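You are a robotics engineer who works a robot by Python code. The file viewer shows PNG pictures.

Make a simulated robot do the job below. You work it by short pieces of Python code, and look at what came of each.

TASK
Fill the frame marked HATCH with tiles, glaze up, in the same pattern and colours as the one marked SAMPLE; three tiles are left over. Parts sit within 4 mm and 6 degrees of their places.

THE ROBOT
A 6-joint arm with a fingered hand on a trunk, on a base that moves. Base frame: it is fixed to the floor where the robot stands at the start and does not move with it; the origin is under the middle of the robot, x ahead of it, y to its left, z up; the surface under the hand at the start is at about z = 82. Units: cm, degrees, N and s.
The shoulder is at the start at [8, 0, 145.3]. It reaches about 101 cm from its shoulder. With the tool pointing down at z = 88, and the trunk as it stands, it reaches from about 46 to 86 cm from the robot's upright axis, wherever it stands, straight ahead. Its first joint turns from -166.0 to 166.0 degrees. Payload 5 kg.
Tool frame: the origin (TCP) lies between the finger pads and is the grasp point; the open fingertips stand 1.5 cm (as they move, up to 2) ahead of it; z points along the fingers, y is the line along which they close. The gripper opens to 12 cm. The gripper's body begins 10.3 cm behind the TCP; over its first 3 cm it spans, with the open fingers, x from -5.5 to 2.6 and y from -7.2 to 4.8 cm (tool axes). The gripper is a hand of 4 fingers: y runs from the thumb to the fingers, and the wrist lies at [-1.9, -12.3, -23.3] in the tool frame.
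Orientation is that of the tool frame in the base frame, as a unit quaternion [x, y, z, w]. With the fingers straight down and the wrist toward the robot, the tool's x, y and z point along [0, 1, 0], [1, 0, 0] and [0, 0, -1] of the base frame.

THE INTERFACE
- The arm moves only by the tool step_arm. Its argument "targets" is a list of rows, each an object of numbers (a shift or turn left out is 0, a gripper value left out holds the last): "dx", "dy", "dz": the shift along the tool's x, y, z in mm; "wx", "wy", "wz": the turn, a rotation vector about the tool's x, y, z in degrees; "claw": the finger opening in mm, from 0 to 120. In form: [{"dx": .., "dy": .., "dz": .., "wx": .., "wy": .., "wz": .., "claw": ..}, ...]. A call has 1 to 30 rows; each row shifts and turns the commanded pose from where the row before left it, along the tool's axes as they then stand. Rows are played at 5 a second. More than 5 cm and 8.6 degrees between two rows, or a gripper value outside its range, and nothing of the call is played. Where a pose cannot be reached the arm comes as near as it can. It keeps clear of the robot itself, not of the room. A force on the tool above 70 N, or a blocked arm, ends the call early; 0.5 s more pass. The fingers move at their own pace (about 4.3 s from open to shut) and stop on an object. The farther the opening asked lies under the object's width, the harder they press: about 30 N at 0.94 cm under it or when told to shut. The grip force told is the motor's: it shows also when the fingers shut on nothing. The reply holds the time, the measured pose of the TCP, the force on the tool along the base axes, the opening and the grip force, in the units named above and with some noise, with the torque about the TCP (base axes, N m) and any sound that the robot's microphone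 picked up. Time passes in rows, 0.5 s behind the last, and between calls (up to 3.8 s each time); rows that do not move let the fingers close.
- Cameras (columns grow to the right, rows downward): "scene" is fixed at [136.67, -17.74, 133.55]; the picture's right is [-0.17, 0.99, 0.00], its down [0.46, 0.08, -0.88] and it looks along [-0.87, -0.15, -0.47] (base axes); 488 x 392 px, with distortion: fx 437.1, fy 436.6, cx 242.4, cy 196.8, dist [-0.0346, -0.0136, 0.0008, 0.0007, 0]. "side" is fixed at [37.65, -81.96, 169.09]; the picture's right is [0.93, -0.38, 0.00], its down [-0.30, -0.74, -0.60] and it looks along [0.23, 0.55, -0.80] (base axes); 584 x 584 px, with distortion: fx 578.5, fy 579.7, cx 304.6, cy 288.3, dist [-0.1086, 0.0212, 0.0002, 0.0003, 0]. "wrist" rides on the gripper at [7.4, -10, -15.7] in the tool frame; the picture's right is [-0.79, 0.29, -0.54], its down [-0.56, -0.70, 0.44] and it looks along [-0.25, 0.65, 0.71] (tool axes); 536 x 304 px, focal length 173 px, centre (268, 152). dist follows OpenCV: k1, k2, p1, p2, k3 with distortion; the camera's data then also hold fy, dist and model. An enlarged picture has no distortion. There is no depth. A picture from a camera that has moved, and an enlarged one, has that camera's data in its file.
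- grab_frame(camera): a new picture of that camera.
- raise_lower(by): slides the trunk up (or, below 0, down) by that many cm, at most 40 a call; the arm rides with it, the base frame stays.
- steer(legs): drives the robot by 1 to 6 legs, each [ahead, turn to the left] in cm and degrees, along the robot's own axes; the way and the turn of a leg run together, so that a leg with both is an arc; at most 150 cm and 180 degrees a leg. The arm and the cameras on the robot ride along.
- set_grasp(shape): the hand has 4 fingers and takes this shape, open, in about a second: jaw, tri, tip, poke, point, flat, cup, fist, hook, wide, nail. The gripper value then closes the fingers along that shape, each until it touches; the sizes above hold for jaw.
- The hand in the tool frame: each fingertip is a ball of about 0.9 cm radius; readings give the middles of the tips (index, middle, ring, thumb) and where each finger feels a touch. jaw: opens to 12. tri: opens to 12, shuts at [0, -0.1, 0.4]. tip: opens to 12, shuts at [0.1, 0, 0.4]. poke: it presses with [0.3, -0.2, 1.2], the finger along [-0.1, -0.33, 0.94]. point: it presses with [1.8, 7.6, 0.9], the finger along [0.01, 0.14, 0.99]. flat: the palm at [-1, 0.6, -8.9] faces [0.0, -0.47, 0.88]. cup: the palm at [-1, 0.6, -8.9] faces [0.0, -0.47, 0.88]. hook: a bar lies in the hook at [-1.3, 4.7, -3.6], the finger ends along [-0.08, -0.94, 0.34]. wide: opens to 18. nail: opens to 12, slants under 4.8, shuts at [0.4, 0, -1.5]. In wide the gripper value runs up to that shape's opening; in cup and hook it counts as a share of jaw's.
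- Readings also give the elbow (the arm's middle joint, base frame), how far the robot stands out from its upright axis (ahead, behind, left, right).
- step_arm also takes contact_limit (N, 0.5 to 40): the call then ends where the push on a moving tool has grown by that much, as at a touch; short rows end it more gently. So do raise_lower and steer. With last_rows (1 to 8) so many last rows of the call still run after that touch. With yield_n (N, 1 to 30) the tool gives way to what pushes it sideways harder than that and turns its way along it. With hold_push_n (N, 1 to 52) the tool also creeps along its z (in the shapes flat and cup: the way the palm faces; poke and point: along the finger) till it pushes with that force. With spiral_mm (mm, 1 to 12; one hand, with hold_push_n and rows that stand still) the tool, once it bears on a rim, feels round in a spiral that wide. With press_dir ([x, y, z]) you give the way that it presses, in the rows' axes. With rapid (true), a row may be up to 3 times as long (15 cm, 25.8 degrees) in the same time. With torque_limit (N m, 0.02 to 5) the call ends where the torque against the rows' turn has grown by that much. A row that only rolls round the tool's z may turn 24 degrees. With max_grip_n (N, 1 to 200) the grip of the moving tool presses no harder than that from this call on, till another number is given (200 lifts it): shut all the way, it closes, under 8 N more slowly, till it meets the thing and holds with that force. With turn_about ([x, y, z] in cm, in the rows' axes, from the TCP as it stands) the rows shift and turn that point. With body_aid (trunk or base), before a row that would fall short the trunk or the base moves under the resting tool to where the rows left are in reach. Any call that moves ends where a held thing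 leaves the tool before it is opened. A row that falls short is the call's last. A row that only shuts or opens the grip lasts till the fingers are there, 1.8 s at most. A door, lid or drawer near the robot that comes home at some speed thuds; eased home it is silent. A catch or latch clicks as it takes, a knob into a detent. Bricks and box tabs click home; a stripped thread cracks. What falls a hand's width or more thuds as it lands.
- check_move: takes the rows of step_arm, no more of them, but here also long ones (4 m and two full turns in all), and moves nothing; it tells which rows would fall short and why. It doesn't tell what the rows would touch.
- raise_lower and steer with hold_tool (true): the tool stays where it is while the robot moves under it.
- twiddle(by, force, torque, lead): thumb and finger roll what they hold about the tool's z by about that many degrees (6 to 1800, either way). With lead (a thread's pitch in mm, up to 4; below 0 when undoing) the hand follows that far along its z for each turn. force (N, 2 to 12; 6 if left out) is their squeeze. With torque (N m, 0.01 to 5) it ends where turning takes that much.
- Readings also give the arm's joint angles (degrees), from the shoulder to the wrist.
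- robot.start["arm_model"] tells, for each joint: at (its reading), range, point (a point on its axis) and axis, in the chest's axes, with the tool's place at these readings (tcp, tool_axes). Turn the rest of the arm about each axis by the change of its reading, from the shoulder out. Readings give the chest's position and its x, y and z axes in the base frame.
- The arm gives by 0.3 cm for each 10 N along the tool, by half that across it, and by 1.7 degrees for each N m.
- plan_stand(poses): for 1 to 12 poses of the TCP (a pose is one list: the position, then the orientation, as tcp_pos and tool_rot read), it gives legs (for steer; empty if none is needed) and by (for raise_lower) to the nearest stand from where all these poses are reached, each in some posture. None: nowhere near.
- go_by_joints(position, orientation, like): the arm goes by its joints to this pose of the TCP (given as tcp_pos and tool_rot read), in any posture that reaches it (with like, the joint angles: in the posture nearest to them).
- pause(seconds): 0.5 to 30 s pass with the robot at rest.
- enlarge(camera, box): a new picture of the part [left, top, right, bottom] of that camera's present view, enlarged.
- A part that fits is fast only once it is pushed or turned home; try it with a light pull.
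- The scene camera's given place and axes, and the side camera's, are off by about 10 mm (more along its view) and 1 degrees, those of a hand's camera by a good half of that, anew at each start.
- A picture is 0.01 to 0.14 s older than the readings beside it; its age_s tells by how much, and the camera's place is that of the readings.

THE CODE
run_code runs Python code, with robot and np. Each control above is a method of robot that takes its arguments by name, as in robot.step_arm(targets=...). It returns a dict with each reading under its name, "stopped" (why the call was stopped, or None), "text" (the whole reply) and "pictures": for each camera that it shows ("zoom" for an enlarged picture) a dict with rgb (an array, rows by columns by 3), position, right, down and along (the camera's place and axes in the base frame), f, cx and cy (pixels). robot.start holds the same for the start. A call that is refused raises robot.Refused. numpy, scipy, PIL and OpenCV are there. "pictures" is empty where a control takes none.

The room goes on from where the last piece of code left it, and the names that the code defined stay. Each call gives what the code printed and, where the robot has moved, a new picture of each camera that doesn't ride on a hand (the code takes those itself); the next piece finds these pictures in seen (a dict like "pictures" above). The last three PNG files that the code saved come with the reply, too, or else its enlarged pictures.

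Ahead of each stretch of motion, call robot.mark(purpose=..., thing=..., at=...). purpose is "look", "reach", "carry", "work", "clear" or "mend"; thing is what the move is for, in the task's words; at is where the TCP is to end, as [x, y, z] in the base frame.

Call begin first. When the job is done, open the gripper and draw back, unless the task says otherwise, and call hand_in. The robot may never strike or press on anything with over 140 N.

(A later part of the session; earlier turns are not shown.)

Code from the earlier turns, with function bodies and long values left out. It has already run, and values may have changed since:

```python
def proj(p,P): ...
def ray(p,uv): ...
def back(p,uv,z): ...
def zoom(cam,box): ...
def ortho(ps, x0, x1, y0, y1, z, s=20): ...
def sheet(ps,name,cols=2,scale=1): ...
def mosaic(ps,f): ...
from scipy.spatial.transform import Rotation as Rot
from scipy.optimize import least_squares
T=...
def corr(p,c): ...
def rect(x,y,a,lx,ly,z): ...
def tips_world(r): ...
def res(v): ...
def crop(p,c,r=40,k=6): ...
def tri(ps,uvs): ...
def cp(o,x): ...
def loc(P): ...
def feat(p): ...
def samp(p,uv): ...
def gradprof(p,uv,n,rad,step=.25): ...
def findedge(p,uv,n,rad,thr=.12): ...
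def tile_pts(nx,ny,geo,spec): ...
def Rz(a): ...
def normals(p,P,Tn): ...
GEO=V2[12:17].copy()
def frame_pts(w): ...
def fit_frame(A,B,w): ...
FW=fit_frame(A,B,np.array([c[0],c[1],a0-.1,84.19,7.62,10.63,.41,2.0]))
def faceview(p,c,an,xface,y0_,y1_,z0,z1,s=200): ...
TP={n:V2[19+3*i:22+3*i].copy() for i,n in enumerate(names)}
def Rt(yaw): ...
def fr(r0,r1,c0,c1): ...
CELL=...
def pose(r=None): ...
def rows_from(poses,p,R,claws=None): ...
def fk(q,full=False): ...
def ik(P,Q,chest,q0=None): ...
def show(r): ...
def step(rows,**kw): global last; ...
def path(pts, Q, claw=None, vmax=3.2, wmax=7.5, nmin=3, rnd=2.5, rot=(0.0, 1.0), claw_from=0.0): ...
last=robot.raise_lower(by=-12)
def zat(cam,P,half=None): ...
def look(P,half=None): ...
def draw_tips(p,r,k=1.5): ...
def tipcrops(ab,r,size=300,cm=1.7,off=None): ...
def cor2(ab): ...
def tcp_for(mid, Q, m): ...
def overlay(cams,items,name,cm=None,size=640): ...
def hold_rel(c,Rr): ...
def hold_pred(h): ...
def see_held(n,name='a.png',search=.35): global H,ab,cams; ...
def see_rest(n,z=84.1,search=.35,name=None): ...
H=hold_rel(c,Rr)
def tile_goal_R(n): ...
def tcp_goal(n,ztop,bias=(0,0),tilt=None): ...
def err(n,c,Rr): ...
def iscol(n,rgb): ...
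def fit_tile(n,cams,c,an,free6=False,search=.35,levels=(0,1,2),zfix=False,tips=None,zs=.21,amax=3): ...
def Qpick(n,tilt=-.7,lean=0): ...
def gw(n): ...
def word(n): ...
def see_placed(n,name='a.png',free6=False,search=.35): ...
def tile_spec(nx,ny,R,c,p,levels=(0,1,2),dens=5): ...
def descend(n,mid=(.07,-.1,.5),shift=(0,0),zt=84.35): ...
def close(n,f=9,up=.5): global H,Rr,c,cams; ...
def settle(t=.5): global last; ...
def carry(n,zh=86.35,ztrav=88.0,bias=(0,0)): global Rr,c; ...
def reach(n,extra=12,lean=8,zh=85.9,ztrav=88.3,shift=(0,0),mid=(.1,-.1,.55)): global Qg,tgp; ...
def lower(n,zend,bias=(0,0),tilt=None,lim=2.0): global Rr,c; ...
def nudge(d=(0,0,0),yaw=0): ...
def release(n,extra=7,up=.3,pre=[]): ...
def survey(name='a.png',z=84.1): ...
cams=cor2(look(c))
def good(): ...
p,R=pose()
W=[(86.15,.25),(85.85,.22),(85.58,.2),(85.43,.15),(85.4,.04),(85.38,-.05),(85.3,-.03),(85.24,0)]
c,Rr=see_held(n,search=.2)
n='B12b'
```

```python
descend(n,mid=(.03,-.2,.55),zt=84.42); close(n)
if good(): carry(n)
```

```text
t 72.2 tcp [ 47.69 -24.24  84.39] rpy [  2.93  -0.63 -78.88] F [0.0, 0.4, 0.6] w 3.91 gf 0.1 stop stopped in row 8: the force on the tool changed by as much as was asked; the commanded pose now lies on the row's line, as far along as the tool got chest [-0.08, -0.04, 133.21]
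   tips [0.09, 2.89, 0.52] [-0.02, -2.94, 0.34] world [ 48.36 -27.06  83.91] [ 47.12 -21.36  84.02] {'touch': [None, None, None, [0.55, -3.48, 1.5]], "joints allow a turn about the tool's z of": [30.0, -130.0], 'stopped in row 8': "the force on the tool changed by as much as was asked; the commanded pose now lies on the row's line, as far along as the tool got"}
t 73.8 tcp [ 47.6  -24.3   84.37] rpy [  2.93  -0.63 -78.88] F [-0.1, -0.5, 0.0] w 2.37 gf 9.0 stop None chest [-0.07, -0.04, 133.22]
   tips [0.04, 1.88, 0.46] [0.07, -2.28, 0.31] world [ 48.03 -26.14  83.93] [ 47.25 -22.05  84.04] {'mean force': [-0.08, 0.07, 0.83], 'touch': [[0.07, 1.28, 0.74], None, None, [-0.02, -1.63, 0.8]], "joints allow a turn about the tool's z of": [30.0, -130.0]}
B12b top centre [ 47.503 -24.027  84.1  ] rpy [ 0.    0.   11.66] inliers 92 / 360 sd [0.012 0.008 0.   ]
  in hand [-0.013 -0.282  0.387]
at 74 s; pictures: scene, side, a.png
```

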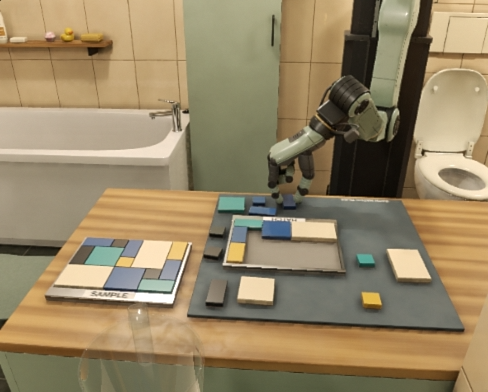

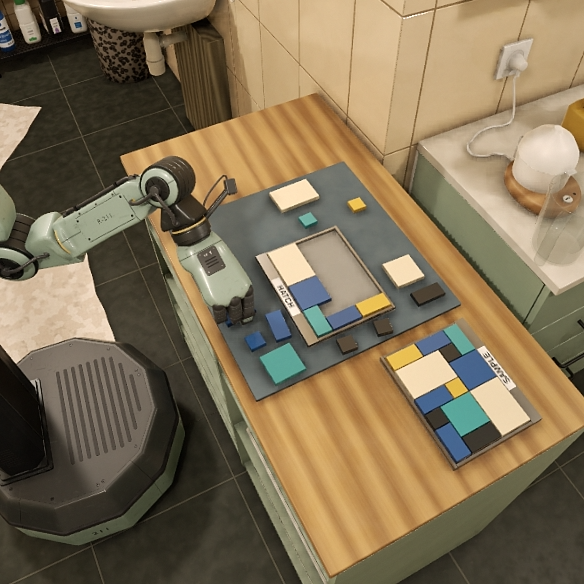

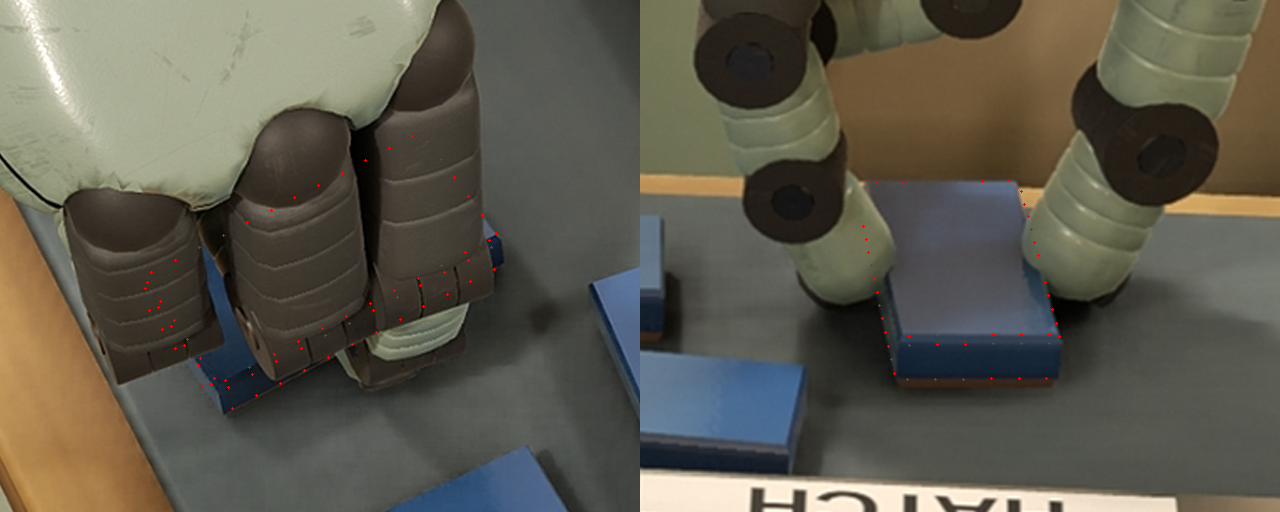

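```python
def lift_check(n):
    tg,Q=tcp_goal(n,85.3); robot.mark(purpose='carry',thing=word(n),at=[*map(float,tg)])
    t0=last['touch']; p,R=pose()
    step(rows_from([(p+[0,0,z],R) for z in(.2,.6,1.0)],p,R))
    t=last.get('touch')
    return bool(t and t[0] and t[3] and not last['stopped'] and (t[0][2]+t[3][2])-(t0[0][2]+t0[3][2])<.2)
if lift_check(n): carry(n,ztrav=87.6)
```

```text
t 74.9 tcp [ 47.5  -24.21  85.53] rpy [  2.93  -0.63 -78.88] F [-0.5, -0.3, -0.1] w 2.37 gf 8.9 stop None chest [-0.06, -0.05, 133.22]
   tips [0.04, 1.88, 0.46] [0.07, -2.28, 0.31] world [ 47.93 -26.05  85.09] [ 47.15 -21.96  85.2 ] {'touch': [[0.09, 1.3, 0.74], None, None, [-0.04, -1.61, 0.71]], "joints allow a turn about the tool's z of": [30.0, -130.0]}
t 79.3 tcp [ 70.95 -15.38  86.57] rpy [ 2.89 -0.77  4.69] F [0.6, -0.4, -0.2] w 2.37 gf 9.0 stop None chest [-0.08, -0.05, 133.22]
   tips [0.04, 1.88, 0.46] [0.07, -2.28, 0.31] world [ 72.82 -15.16  86.14] [ 68.67 -15.48  86.23] {'touch': [[0.12, 1.3, 0.68], None, None, [0.0, -1.64, 0.67]], "joints allow a turn about the tool's z of": [140.0, -80.0]}
t 79.8 tcp [ 70.95 -15.39  86.56] rpy [ 2.8  -0.84  4.6 ] F [0.3, 0.1, -0.9] w 2.37 gf 8.8 stop None chest [-0.06, -0.05, 133.22]
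   tips [0.04, 1.88, 0.46] [0.07, -2.28, 0.31] world [ 72.83 -15.18  86.13] [ 68.68 -15.49  86.22] {'mean force': [0.19, -0.17, -0.49], 'touch': [[0.17, 1.33, 0.68], None, None, [0.03, -1.59, 0.7]]}
B12b top centre [ 70.699 -15.315  86.109] rpy [-0.36  1.72 95.3 ] inliers 139 / 396 sd [0.012 0.007 0.014]
  in hand [ 0.063 -0.203  0.572]
  B12b off its place (far, left, up) mm [ 1.6  0.  14.1] yaw 0.11 tilt [ 1.7 -0.4]
at 80 s; pictures: scene, side, a.png
```

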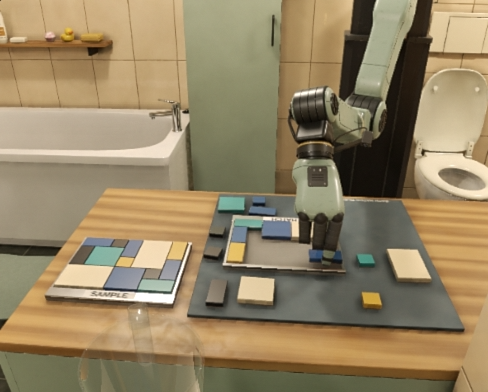

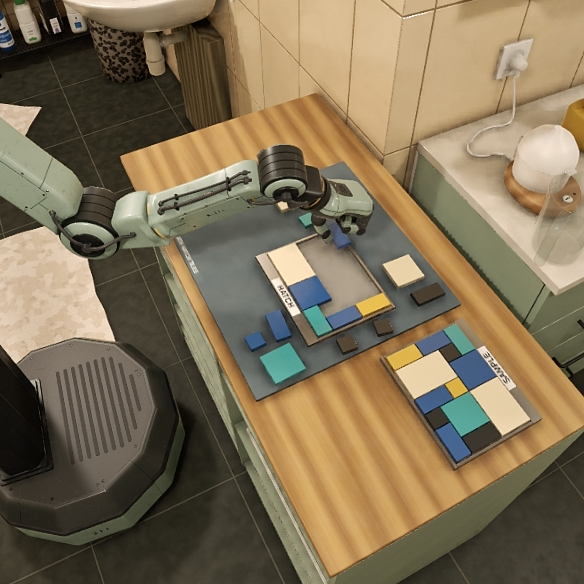

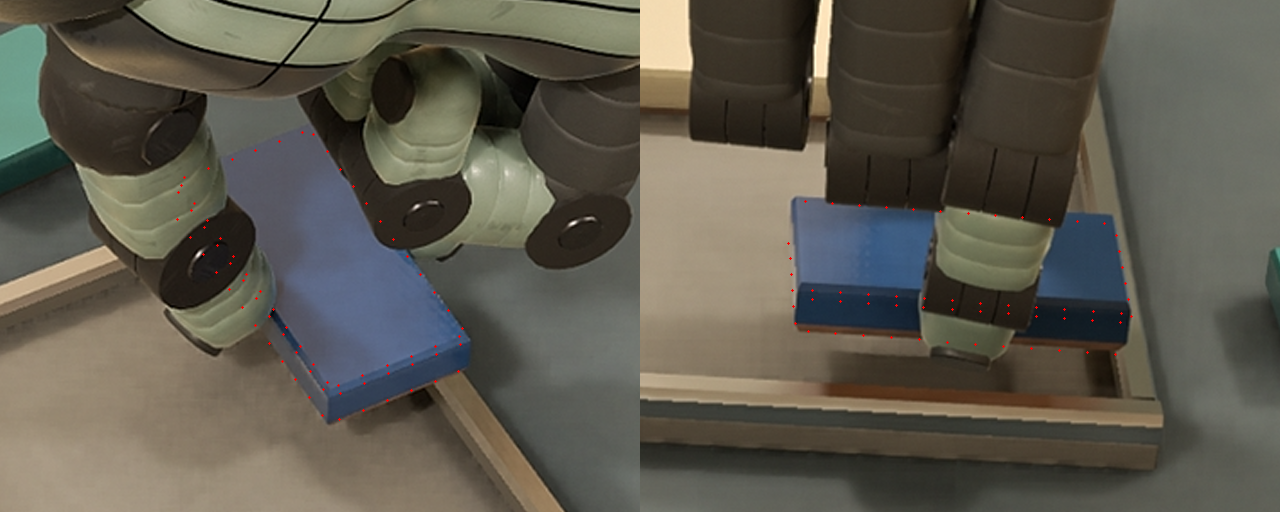

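```python
import io, contextlib, re
fit1=fit_tile
def quiet(f,*a,**k):
    b=io.StringIO()
    with contextlib.redirect_stdout(b): o=f(*a,**k)
    return o,b.getvalue()
def fit_tile(n,cams,c,an,free6=False,search=.35,zfix=False,tips=None,**k):
    o,txt=quiet(fit1,n,cams,c,an,free6,search=search,zfix=zfix,**k); C=[(int(re.search(r'inliers (\d+)',txt)[1]),o,txt)]
    R=Rz(an) if np.isscalar(an) else an
    dy=Rot.from_matrix(o[1]@R.T).as_rotvec()[2]; R=Rz(np.degrees(dy))@R
    ds=[[.15,0,0],[-.15,0,0],[0,.13,0],[0,-.13,0]]+([] if zfix else [[0,0,.15],[0,0,-.15],[-.08,-.06,.13],[.08,.06,-.13],[.15,0,.12],[-.15,0,-.12]])
    for d in ds:
        o2,t2=quiet(fit1,n,cams,o[0]+d,R,free6,search=0,zfix=zfix); C.append((int(re.search(r'inliers (\d+)',t2)[1]),o2,t2))
    C.sort(key=lambda a:-a[0]); print(C[0][2],end='')
    alt=[a for a in C if np.linalg.norm(a[1][0]-C[0][1][0])>.08]
    if alt: print('    next best',alt[0][0],alt[0][1][0])
    return C[0][1]
c,Rr=see_held(n); err(n,c,Rr)
```

```text
B12b top centre [ 70.675 -15.388  86.278] rpy [-1.59  0.2  94.72] inliers 198 / 396 sd [0.01  0.006 0.008]
    next best 163 [ 70.578 -15.347  86.209]
  in hand [ 0.001 -0.23   0.399]
  B12b off its place (far, left, up) mm [ 1.3 -0.7 15.8] yaw -0.48 tilt [ 0.2 -1.6]
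at 80 s; pictures: a.png
```

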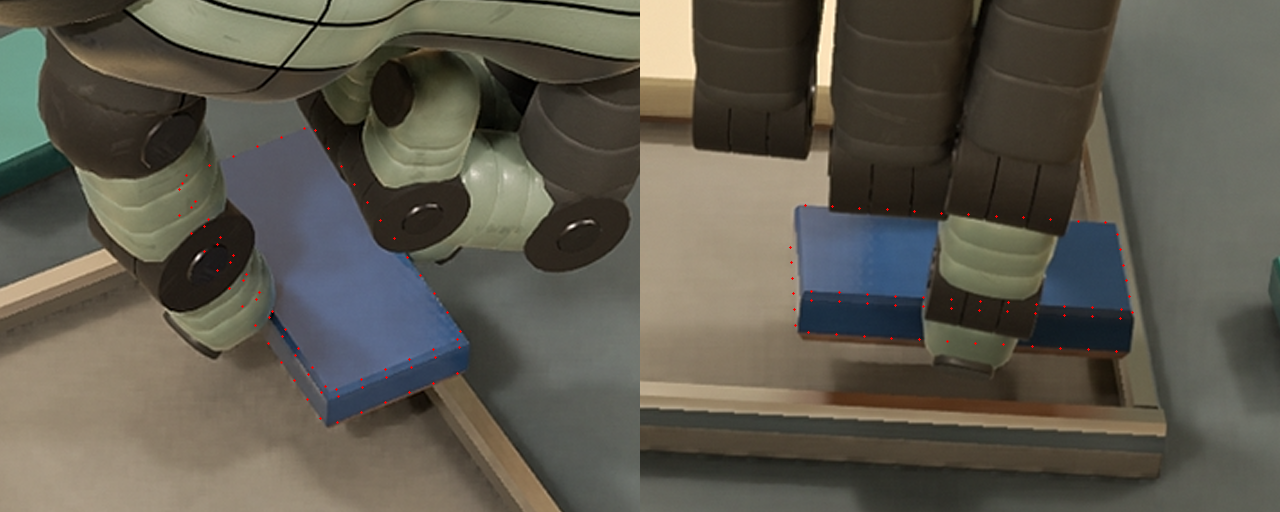

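```python
def offs(n):
    d=Rz(FW[2]).T@(c-[*fr(*CELL[n]),84.7]); e=Rot.from_matrix(Rz(FW[2]).T@Rr).as_euler('ZYX',degrees=True)
    return d,(e[0]+45)%90-45
def centred(n,bias=(0,0),tol=.075,atol=1.6):
    d,a=offs(n); return abs(d[:2]-bias).max()<tol and abs(a)<atol
lower(n,85.22,bias=(.03,.03))
if centred(n,(.03,.03)): release(n,extra=5,up=0)
```

```text
t 81.2 tcp [ 70.85 -15.37  85.56] rpy [2.81 1.17 5.13] F [-0.2, -0.1, 0.2] w 2.37 gf 8.9 stop None chest [-0.06, -0.05, 133.22]
   tips [0.04, 1.88, 0.46] [0.07, -2.28, 0.31] world [ 72.71 -15.14  85.06] [ 68.57 -15.49  85.3 ] {'touch': [[0.07, 1.35, 0.75], None, None, [0.0, -1.56, 0.7]], "joints allow a turn about the tool's z of": [140.0, -80.0]}
B12b top centre [ 70.51  -15.265  85.145] rpy [ 0.29  0.26 95.14] inliers 216 / 396 sd [0.005 0.007 0.006]
    next best 168 [ 70.415 -15.225  85.079]
  in hand [ 0.104 -0.269  0.546]
  B12b off its place (far, left, up) mm [-0.2  0.7  4.5] yaw -0.06 tilt [0.3 0.3]
t 82.9 tcp [ 70.86 -15.38  85.55] rpy [2.72 0.94 5.05] F [0.2, 0.3, 0.7] w 3.43 gf 0.0 stop None chest [-0.06, -0.05, 133.22]
   tips [0.04, 2.57, 0.49] [0.0, -2.68, 0.28] world [ 73.41 -15.09  85.02] [ 68.19 -15.6   85.31] {'mean force': [-0.11, -0.06, -0.01], "joints allow a turn about the tool's z of": [140.0, -80.0]}
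B12b top centre [ 70.466 -15.316  84.695] rpy [ 0.    0.   95.78] inliers 213 / 396 sd [0.004 0.006 0.   ]
    next best 171 [ 70.483 -15.491  84.695]
  B12b off its place (far, left, up) mm [-0.7  0.2 -0.1] yaw 0.59 tilt [0. 0.]
at 83 s; pictures: scene, side, a.png, b.png
```

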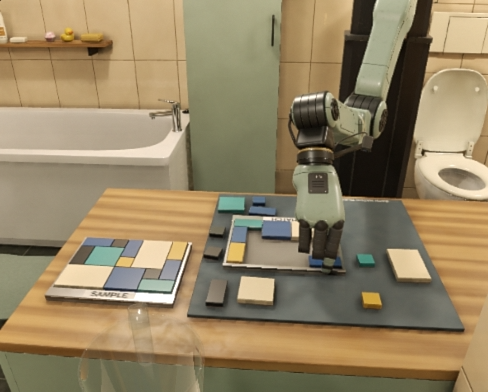

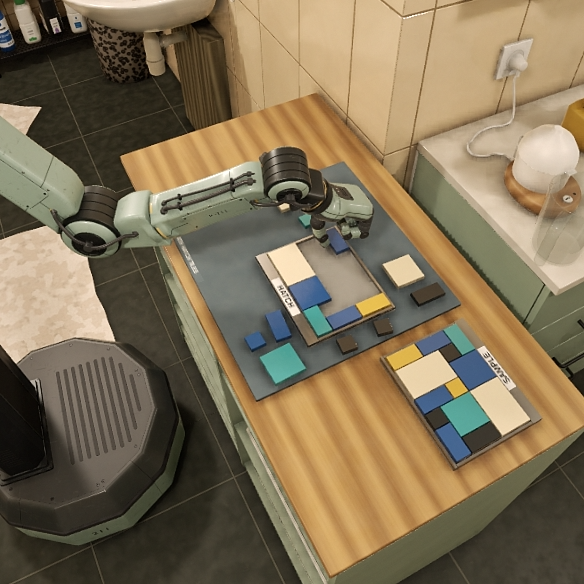

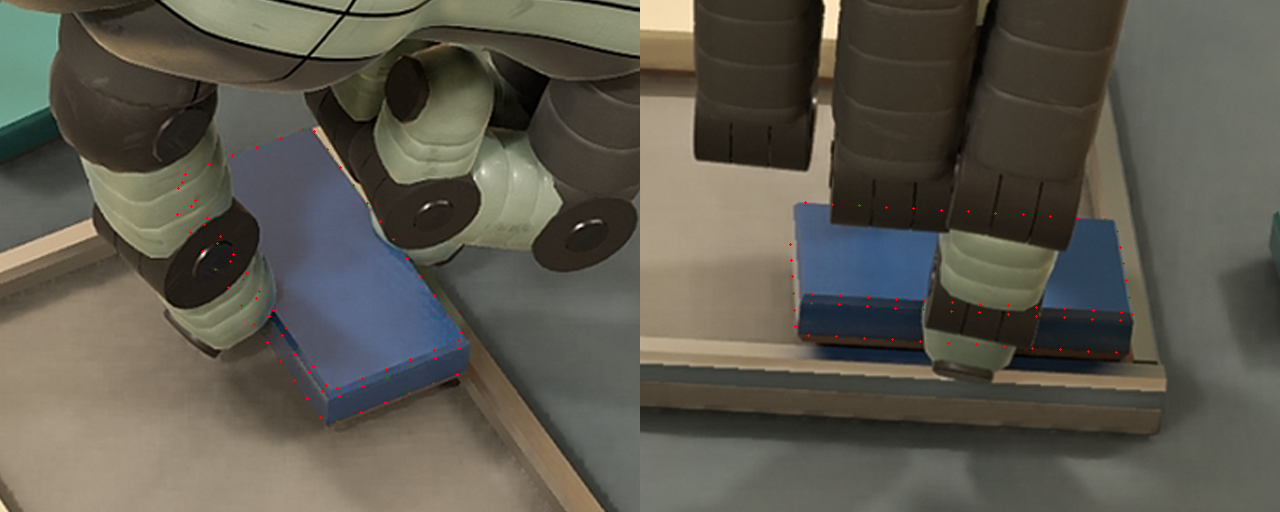

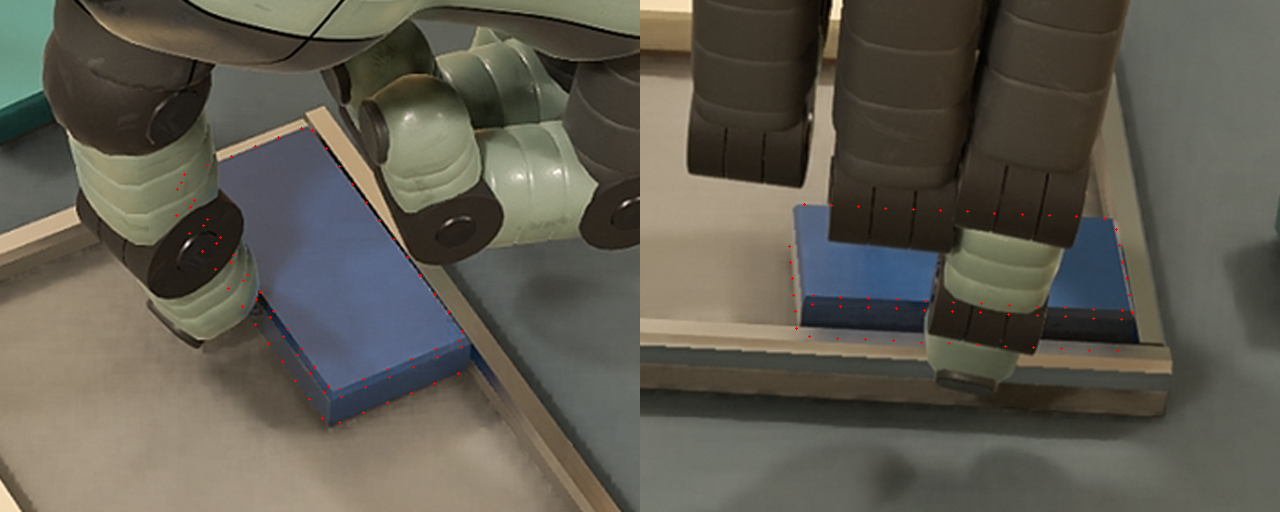

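```python
n='D11a'; see_rest(n); reach(n,lean=4,mid=(.03,-.2,.55))
see_placed('B12b',None,free6=True); see_rest(n)
```

```text
D11a top centre [ 70.406 -36.447  84.1  ] rpy [ 0.    0.   -5.68] inliers 257 / 288 sd [0.004 0.004 0.   ]
    next best 176 [ 70.523 -36.459  84.1  ]
t 85.4 tcp [ 70.72 -36.45  85.69] rpy [ 4.34 -0.68 -5.62] F [-0.2, -0.1, 0.9] w 4.01 gf 0.0 stop None chest [-0.06, -0.06, 133.22]
   tips [0.13, 2.87, 0.49] [0.01, -3.1, 0.28] world [ 73.6  -36.57  85.25] [ 67.64 -36.12  85.37] {"joints allow a turn about the tool's z of": [110.0, -30.0]}
t 85.9 tcp [ 70.7  -36.4   85.69] rpy [ 4.17 -0.69 -5.62] F [-1.3, 0.2, 0.1] w 4.01 gf 0.1 stop None chest [-0.06, -0.06, 133.22]
   tips [0.13, 2.87, 0.49] [0.01, -3.1, 0.28] world [ 73.58 -36.52  85.25] [ 67.62 -36.07  85.37] {'mean force': [0.0, -0.05, -0.16]}
B12b top centre [ 70.478 -15.299  84.701] rpy [-0.15  0.41 96.31] inliers 239 / 396 sd [0.006 0.008 0.005]
    next best 207 [ 70.467 -15.181  84.702]
  B12b off its place (far, left, up) mm [-0.6  0.4  0. ] yaw 1.12 tilt [ 0.4 -0.2]
D11a top centre [ 70.41  -36.446  84.1  ] rpy [ 0.    0.   -5.63] inliers 211 / 288 sd [0.005 0.004 0.   ]
    next best 167 [ 70.272 -36.433  84.1  ]
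at 86 s; pictures: scene, side, a.png, b.png
```

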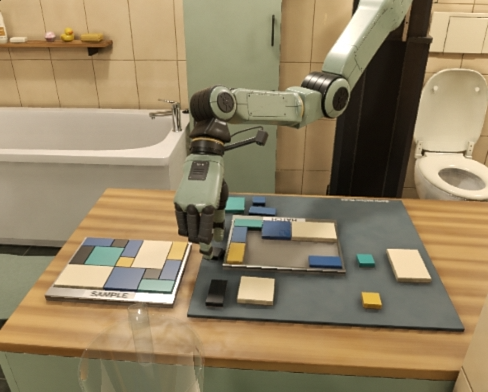

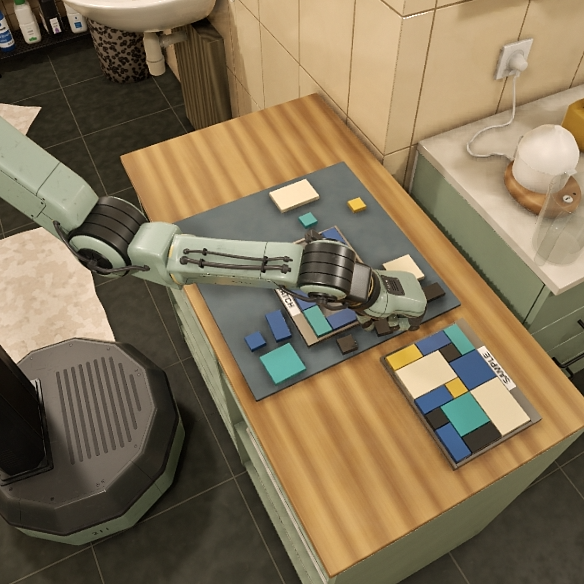

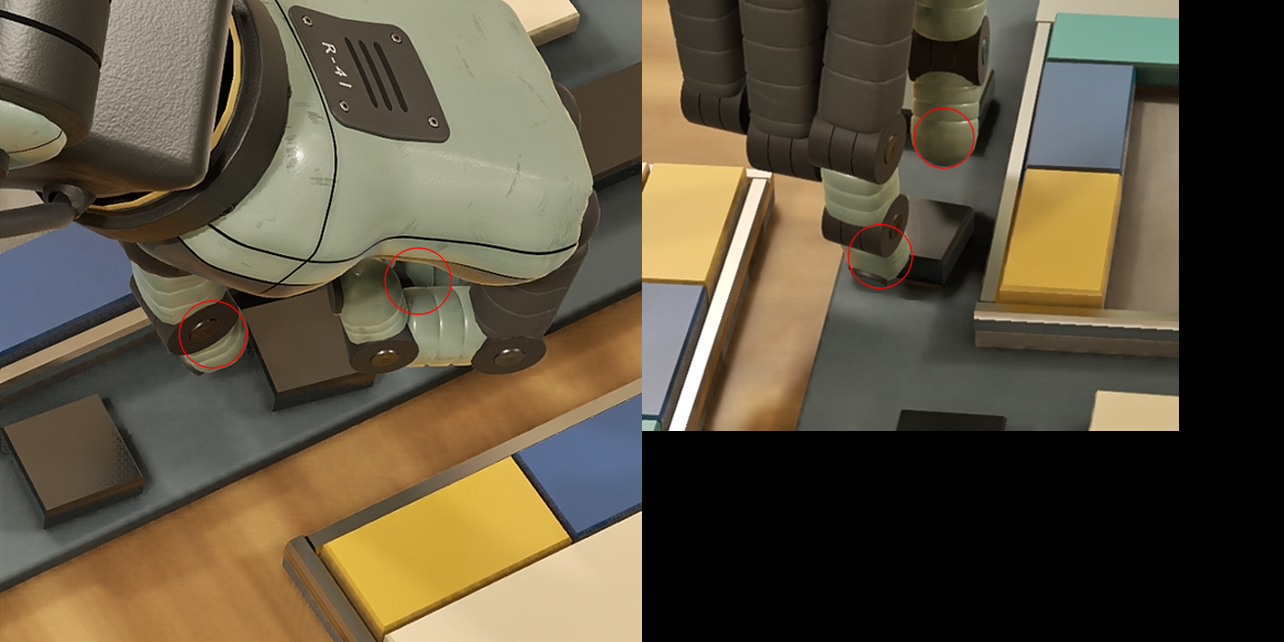

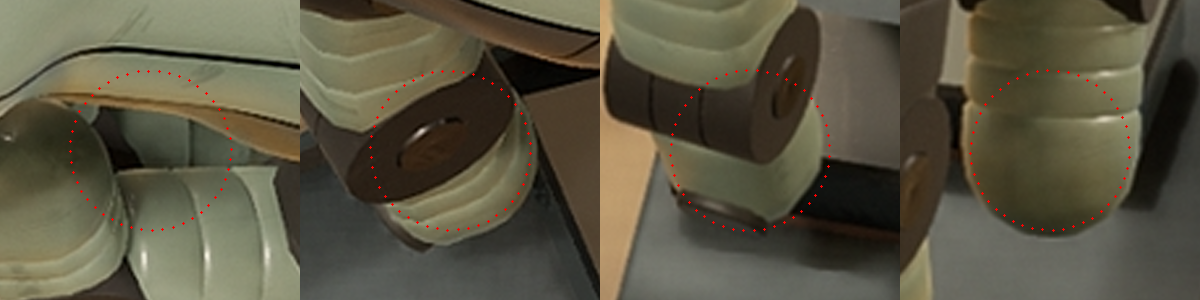

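```python
def good():
    t=last.get('touch'); return t and t[0] and t[3] and t[0][2]+t[3][2]<1.56 and last['gripper_force']>6
descend(n,mid=(.03,-.2,.55),zt=84.42); close(n,up=.3)
if good(): carry(n)
```

```text
t 87.8 tcp [ 70.64 -36.68  84.25] rpy [ 4.17 -0.69 -5.62] F [0.7, -1.0, 0.3] w 4.01 gf 0.1 stop stopped in row 7: the force on the tool changed by as much as was asked; the commanded pose now lies on the row's line, as far along as the tool got chest [-0.07, -0.05, 133.21]
   tips [0.13, 2.87, 0.49] [0.01, -3.1, 0.28] world [ 73.52 -36.8   83.81] [ 67.56 -36.35  83.93] {'touch': [None, None, None, [-0.03, -3.45, 1.46]], "joints allow a turn about the tool's z of": [110.0, -30.0], 'stopped in row 7': "the force on the tool changed by as much as was asked; the commanded pose now lies on the row's line, as far along as the tool got"}
t 89.5 tcp [ 70.38 -36.69  84.26] rpy [ 4.17 -0.69 -5.62] F [-0.5, -0.2, 0.3] w 2.56 gf 8.8 stop None chest [-0.07, -0.06, 133.22]
   tips [0.22, 1.89, 0.5] [0.08, -2.28, 0.29] world [ 72.29 -36.62  83.8 ] [ 68.12 -36.37  83.95] {'mean force': [0.07, 0.09, 0.44], 'touch': [[0.12, 1.34, 0.41], None, None, [-0.03, -1.56, 0.61]], "joints allow a turn about the tool's z of": [110.0, -30.0]}
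D11a top centre [ 70.272 -36.418  84.1  ] rpy [ 0.    0.   -5.65] inliers 116 / 288 sd [0.009 0.006 0.   ]
    next best 113 [ 70.14  -36.405  84.1  ]
  in hand [ 0.244 -0.087  0.298]
t 91.9 tcp [ 71.35 -20.22  86.62] rpy [ 4.43 -0.76  5.  ] F [0.8, -0.5, -0.6] w 2.55 gf 8.8 stop None chest [-0.06, -0.08, 133.22]
   tips [0.22, 1.89, 0.5] [0.06, -2.3, 0.29] world [ 73.22 -19.8   86.16] [ 69.06 -20.34  86.3 ] {'touch': [[0.26, 1.33, 0.52], None, None, [0.15, -1.56, 0.67]], "joints allow a turn about the tool's z of": [140.0, -70.0]}
t 92.4 tcp [ 71.37 -20.19  86.62] rpy [ 4.43 -0.76  5.  ] F [-0.5, -0.1, -0.1] w 2.55 gf 9.1 stop None chest [-0.06, -0.06, 133.22]
   tips [0.22, 1.89, 0.5] [0.06, -2.3, 0.29] world [ 73.24 -19.77  86.16] [ 69.08 -20.31  86.3 ] {'mean force': [-0.09, -0.12, -0.16], 'touch': [[0.15, 1.27, 0.59], None, None, [0.13, -1.56, 0.62]]}
D11a top centre [ 71.227 -19.925  86.319] rpy [ 0.41 -4.46  3.96] inliers 131 / 252 sd [0.01  0.008 0.011]
    next best 111 [ 71.306 -20.008  86.454]
  in hand [ 0.239 -0.075  0.44 ]
  D11a off its place (far, left, up) mm [ 2.7 -1.4 16.2] yaw -1.23 tilt [-4.5  0.4]
at 92 s; pictures: scene, side, a.png
```

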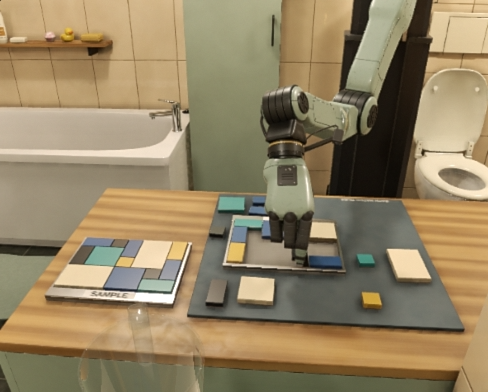

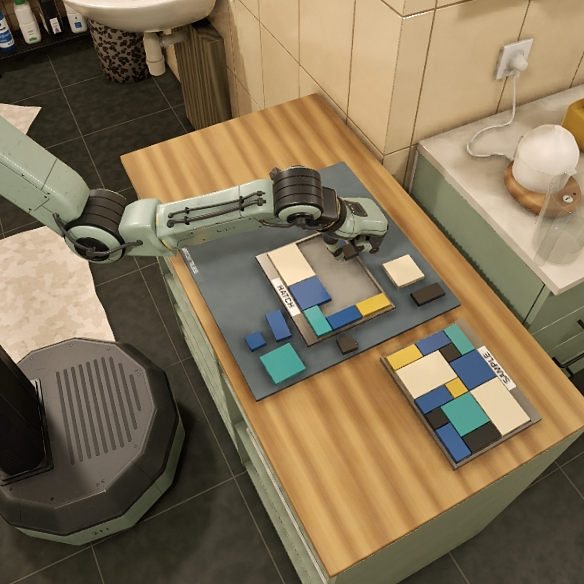

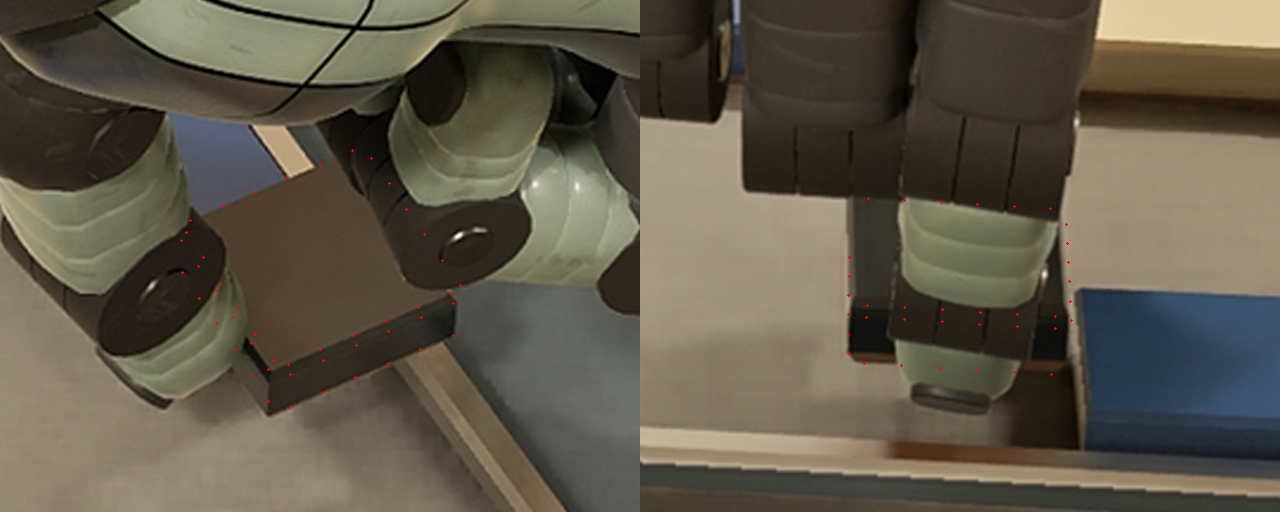

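```python
def corner(n,name,lev,R):
    # name by frame directions, e.g. 'NR'; lev 0 top, 1 chamfer foot, 2 side foot
    d=R.T@Rz(FW[2])@np.array([1 if name[0]=='F' else -1,1 if name[1]=='L' else -1,0]); nx,ny=T[n][:2]; u,g,cw,ch,sb=GEO
    i=cw if lev==0 else 0
    return np.array([np.sign(d[0])*((nx*u-g)/2-i),np.sign(d[1])*((ny*u-g)/2-i),-[0,ch,sb][lev]])
def manual(n,picks,size=640,refine=True):
    global c,Rr,H
    cm=max(T[n][:2])*1.5+2.8; O=[]
    for nm,lev,(x,y) in picks:
        p=cams[int(x>=size)]; x=x%size; k=size/(2*cm*p['f']/((c-p['position'])@p['along']))
        O.append((p,corner(n,nm,lev,Rr),proj(p,c)+(np.array([x,y])-[size/2,int(size*.8)/2])/k))
    G=Rz(Rot.from_matrix(Rr).as_euler('ZYX',degrees=True)[0])
    def f(x):
        Rx=Rot.from_rotvec(np.radians(x[3:])).as_matrix()@G
        return np.concatenate([proj(p,c+x[:3]+Rx@P)-uv for p,P,uv in O]+[x[3:5]*.3])
    s=least_squares(f,np.zeros(6)); c=c+s.x[:3]; Rr=Rot.from_rotvec(np.radians(s.x[3:])).as_matrix()@G
    print('res',s.fun.round(1)); err(n,c,Rr)
    if refine:
        c,Rr=fit1(n,cams,c,Rr,True,search=0); err(n,c,Rr)
    H=hold_rel(c,Rr); overlay(cams,[(n,c,Rr)],'a.png'); robot.grab_frame(camera='side')
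manual(n,[('NR',2,(268,415)),('FR',2,(455,333)),('FR',1,(455,300)),('NR',0,(272,366)),('FR',0,(450,291)),('FR',2,(851,352)),('FL',2,(1066,361)),('FR',0,(857,296))])
```

```text
res [-0.3 -0.4 -0.9  0.   0.6 -0.5  0.2  0.7 -0.  -0.2 -1.2 -0.1  0.7  0.1  0.1  0.2 -0.1 -0.1]
  D11a off its place (far, left, up) mm [ 0.5 -1.8 17.2] yaw 1.49 tilt [-0.4 -0.4]
D11a top centre [ 71.008 -20.005  86.396] rpy [ 0.24 -1.61  5.92] inliers 130 / 252 sd [0.01  0.008 0.01 ]
  D11a off its place (far, left, up) mm [ 0.5 -2.  17. ] yaw 0.73 tilt [-1.6  0.2]
at 92 s; pictures: a.png
```

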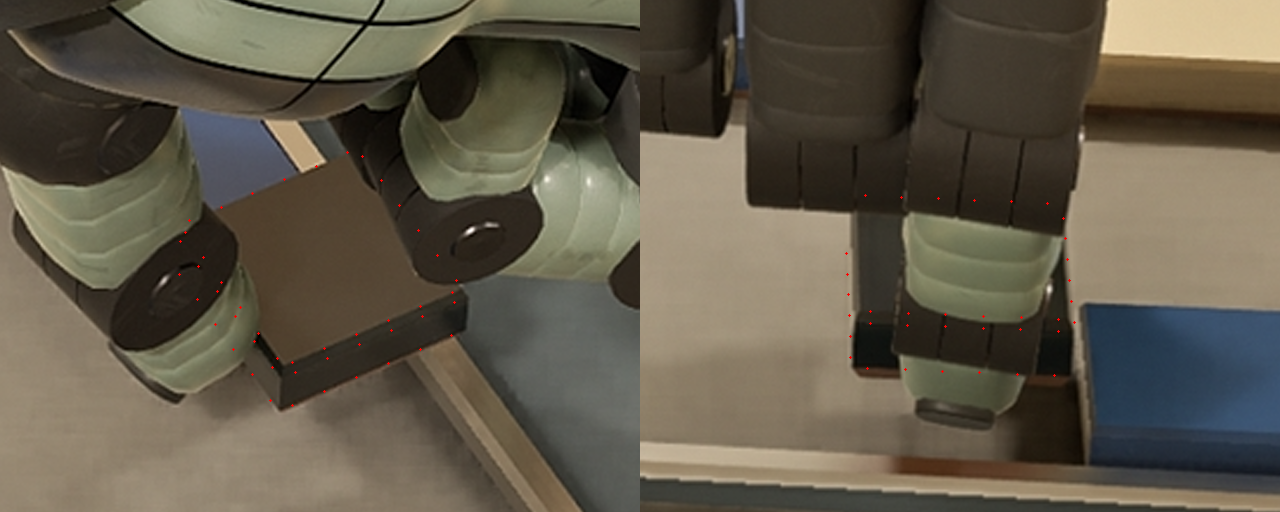

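```python
Rr=Rz(FW[2]+1.1); c=c+[0,.01,.01]; H=hold_rel(c,Rr)
lower(n,85.2,bias=(.04,.03))
```

```text
t 93.8 tcp [ 71.4  -19.83  85.38] rpy [ 4.44 -0.56  3.95] F [0.4, -0.2, -0.6] w 2.55 gf 9.4 stop None chest [-0.05, -0.06, 133.22]
   tips [0.22, 1.89, 0.5] [0.06, -2.3, 0.29] world [ 73.27 -19.44  84.92] [ 69.1  -19.91  85.07] {'touch': [[0.23, 1.26, 0.51], None, None, [0.12, -1.61, 0.57]], "joints allow a turn about the tool's z of": [130.0, -70.0]}
D11a top centre [ 70.985 -19.656  85.211] rpy [ 0.29 -1.15  5.12] inliers 143 / 252 sd [0.009 0.007 0.009]
    next best 127 [ 70.819 -19.592  85.083]
  in hand [ 0.176 -0.354  0.3  ]
  D11a off its place (far, left, up) mm [0.5 1.5 5.1] yaw -0.08 tilt [-1.1  0.3]
at 94 s; pictures: scene, side, a.png
```

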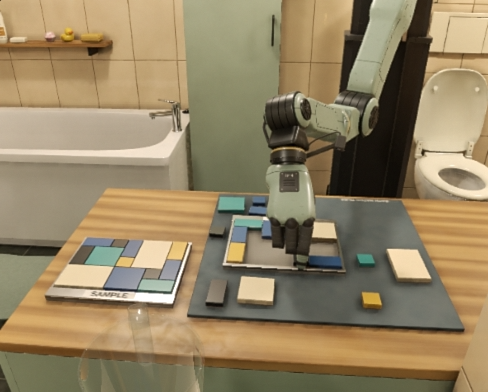

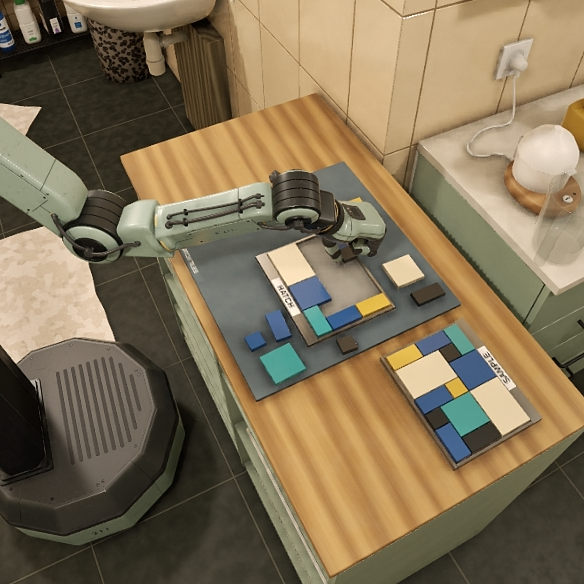

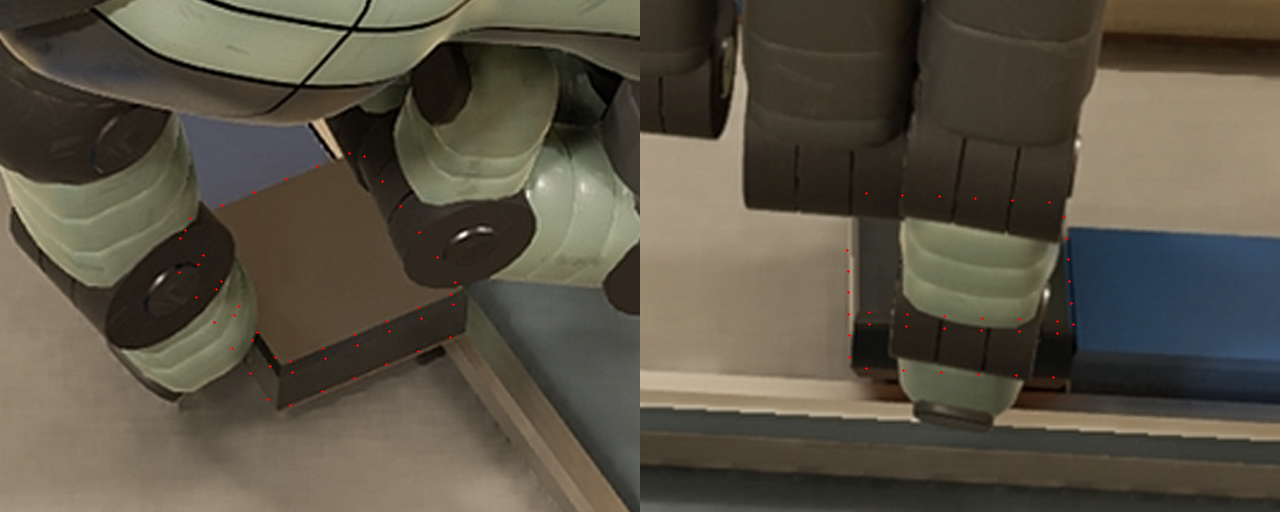

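```python
release(n,extra=5,up=0,pre=nudge((0,-.04,-.03)))
```

```text
t 95.7 tcp [ 71.4  -19.84  85.39] rpy [ 4.44 -0.56  3.95] F [-0.1, -0.9, 0.0] w 3.5 gf 0.1 stop None chest [-0.06, -0.05, 133.22]
   tips [0.17, 2.57, 0.49] [0.0, -2.73, 0.36] world [ 73.95 -19.46  84.94] [ 68.68 -20.    85.  ] {'mean force': [-0.17, 0.06, -0.35], "joints allow a turn about the tool's z of": [130.0, -70.0]}
D11a top centre [ 70.905 -19.699  84.695] rpy [0.   0.   5.64] inliers 137 / 252 sd [0.008 0.006 0.   ]
    next best 118 [ 71.032 -19.686  84.695]
  D11a off its place (far, left, up) mm [-0.3  1.2 -0.1] yaw 0.45 tilt [0. 0.]
at 96 s; pictures: scene, side, b.png
```

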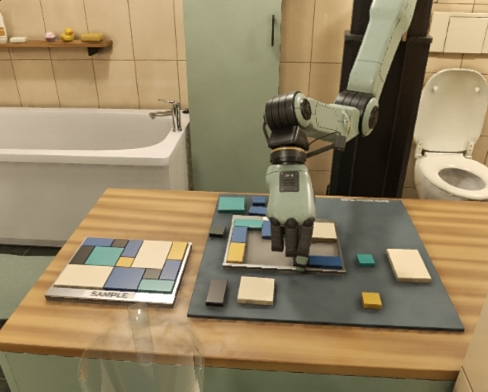

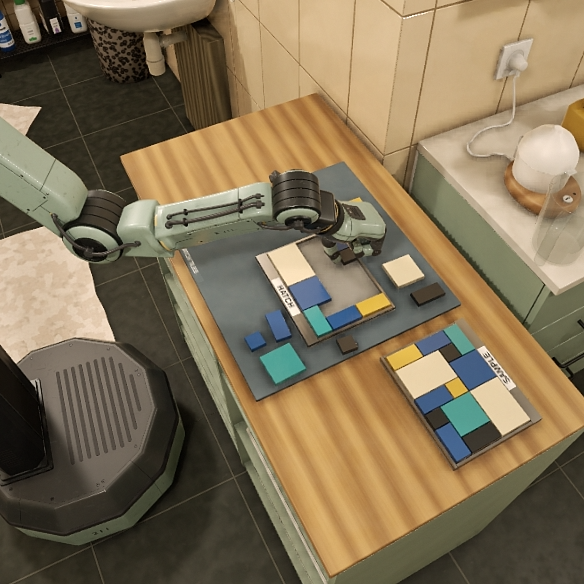

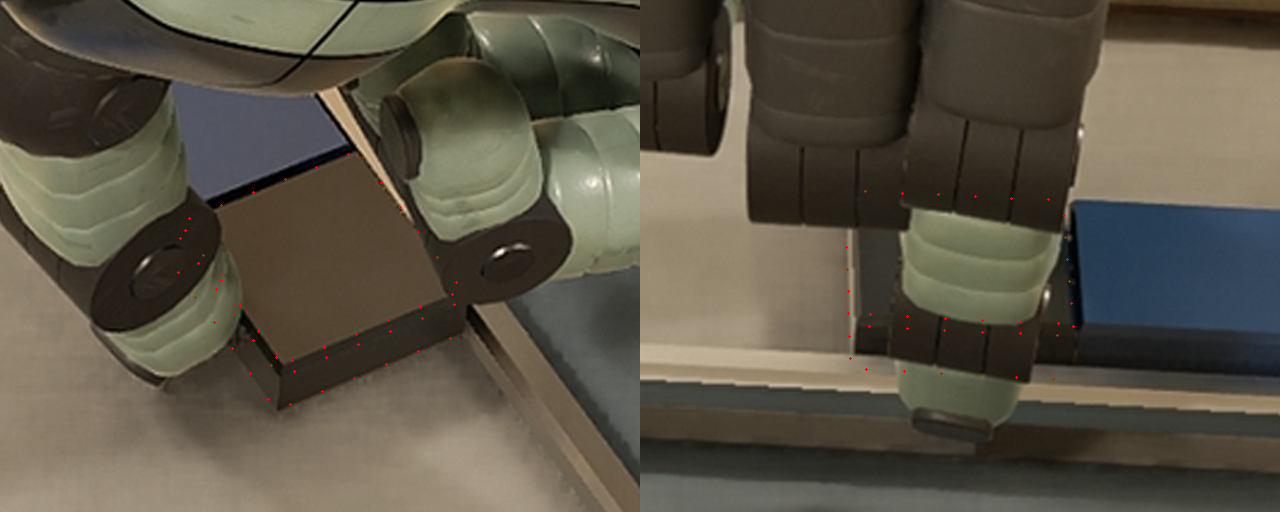

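```python
n='D11b'; see_rest(n); reach(n,lean=4,mid=(.1,-.2,.55))
see_placed('D11a',None,free6=True); see_placed('B12b',None); o=TP[n].copy(); see_rest(n)
if np.abs(TP[n]-o)[:2].max()<.2:
    TP[n]=o
    descend(n,mid=(.1,-.2,.55),zt=84.42); close(n,up=.3)
    if good(): carry(n,zh=86.6)
```

```text
D11b top centre [ 63.013 -37.306  84.1  ] rpy [0.   0.   0.59] inliers 237 / 252 sd [0.004 0.005 0.   ]
    next best 170 [ 63.014 -37.441  84.1  ]
t 98.2 tcp [ 63.07 -37.56  85.87] rpy [ 3.64 -0.75  0.71] F [0.1, 0.1, -0.2] w 3.97 gf 0.1 stop None chest [-0.07, -0.07, 133.22]
   tips [0.05, 2.98, 0.51] [0.01, -3.1, 0.3] world [ 66.06 -37.44  85.4 ] [ 59.97 -37.57  85.53] {"joints allow a turn about the tool's z of": [140.0, -50.0]}
t 98.7 tcp [ 63.07 -37.57  85.84] rpy [ 3.56 -0.67  0.63] F [0.1, -1.1, 0.6] w 3.97 gf 0.1 stop None chest [-0.07, -0.06, 133.22]
   tips [0.05, 2.98, 0.51] [0.01, -3.1, 0.3] world [ 66.05 -37.46  85.37] [ 59.97 -37.58  85.51] {'mean force': [0.24, 0.09, 0.22]}
D11a top centre [ 70.905 -19.706  84.695] rpy [ 0.24 -0.19  5.75] inliers 206 / 252 sd [0.004 0.006 0.005]
    next best 179 [ 70.965 -19.601  84.546]
  D11a off its place (far, left, up) mm [-0.3  1.1 -0.1] yaw 0.56 tilt [-0.2  0.2]
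B12b top centre [ 70.445 -15.291  84.695] rpy [ 0.    0.   95.22] inliers 346 / 396 sd [0.003 0.005 0.   ]
    next best 299 [ 70.428 -15.111  84.695]
  B12b off its place (far, left, up) mm [-0.9  0.5 -0.1] yaw 0.02 tilt [0. 0.]
D11b top centre [ 63.017 -37.306  84.1  ] rpy [0.   0.   0.35] inliers 146 / 252 sd [0.005 0.006 0.   ]
    next best 134 [ 63.017 -37.442  84.1  ]
t 101.0 tcp [ 63.41 -37.42  84.31] rpy [ 4.05 -1.    0.69] F [-0.5, 0.6, 1.2] w 4.03 gf 0.0 stop stopped in row 9: the force on the tool changed by as much as was asked; the commanded pose now lies on the row's line, as far along as the tool got chest [-0.07, -0.06, 133.21]
   tips [0.05, 2.98, 0.51] [0.01, -3.1, 0.3] world [ 66.4  -37.3   83.86] [ 60.32 -37.43  83.96] {"joints allow a turn about the tool's z of": [140.0, -50.0], 'stopped in row 9': "the force on the tool changed by as much as was asked; the commanded pose now lies on the row's line, as far along as the tool got"}
t 102.7 tcp [ 63.42 -37.41  84.33] rpy [ 4.05 -1.    0.69] F [0.5, -0.8, 1.5] w 2.37 gf 8.9 stop None chest [-0.07, -0.05, 133.22]
   tips [0.12, 1.99, 0.48] [0.02, -2.33, 0.3] world [ 65.42 -37.23  83.89] [ 61.1  -37.4   83.99] {'mean force': [0.04, -0.21, 0.68], 'touch': [[0.12, 1.31, 0.61], None, None, [0.05, -1.58, 0.61]], "joints allow a turn about the tool's z of": [140.0, -50.0]}
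D11b top centre [ 63.137 -37.275  84.1  ] rpy [0.   0.   2.02] inliers 95 / 252 sd [0.009 0.007 0.   ]
    next best 86 [ 63.15  -37.422  84.1  ]
  in hand [ 0.113 -0.237  0.355]
t 104.4 tcp [ 63.11 -29.64  86.98] rpy [ 4.35 -0.79  3.78] F [0.5, 0.1, -0.4] w 2.37 gf 9.1 stop None chest [-0.05, -0.09, 133.22]
   tips [0.12, 1.99, 0.48] [0.02, -2.33, 0.3] world [ 65.09 -29.35  86.54] [ 60.79 -29.75  86.65] {'touch': [[0.07, 1.26, 0.69], None, None, [0.03, -1.58, 0.61]], "joints allow a turn about the tool's z of": [130.0, -80.0]}
t 104.9 tcp [ 63.12 -29.61  86.94] rpy [ 4.35 -0.79  3.78] F [0.7, -0.2, -0.1] w 2.37 gf 8.2 stop None chest [-0.06, -0.07, 133.22]
   tips [0.12, 1.99, 0.48] [0.02, -2.33, 0.3] world [ 65.1  -29.32  86.5 ] [ 60.8  -29.72  86.61] {'mean force': [0.11, 0.37, 0.13], 'touch': [[0.07, 1.32, 0.68], None, None, [0.05, -1.71, 0.55]]}
D11b top centre [ 62.984 -29.5    86.51 ] rpy [-0.37  0.78  4.67] inliers 122 / 252 sd [0.009 0.007 0.01 ]
    next best 112 [ 63.066 -29.503  86.533]
  in hand [ 0.074 -0.086  0.556]
  D11b off its place (far, left, up) mm [ 1.9  0.7 18.1] yaw -0.52 tilt [ 0.8 -0.4]
at 105 s; pictures: scene, side, b.png, a.png
```

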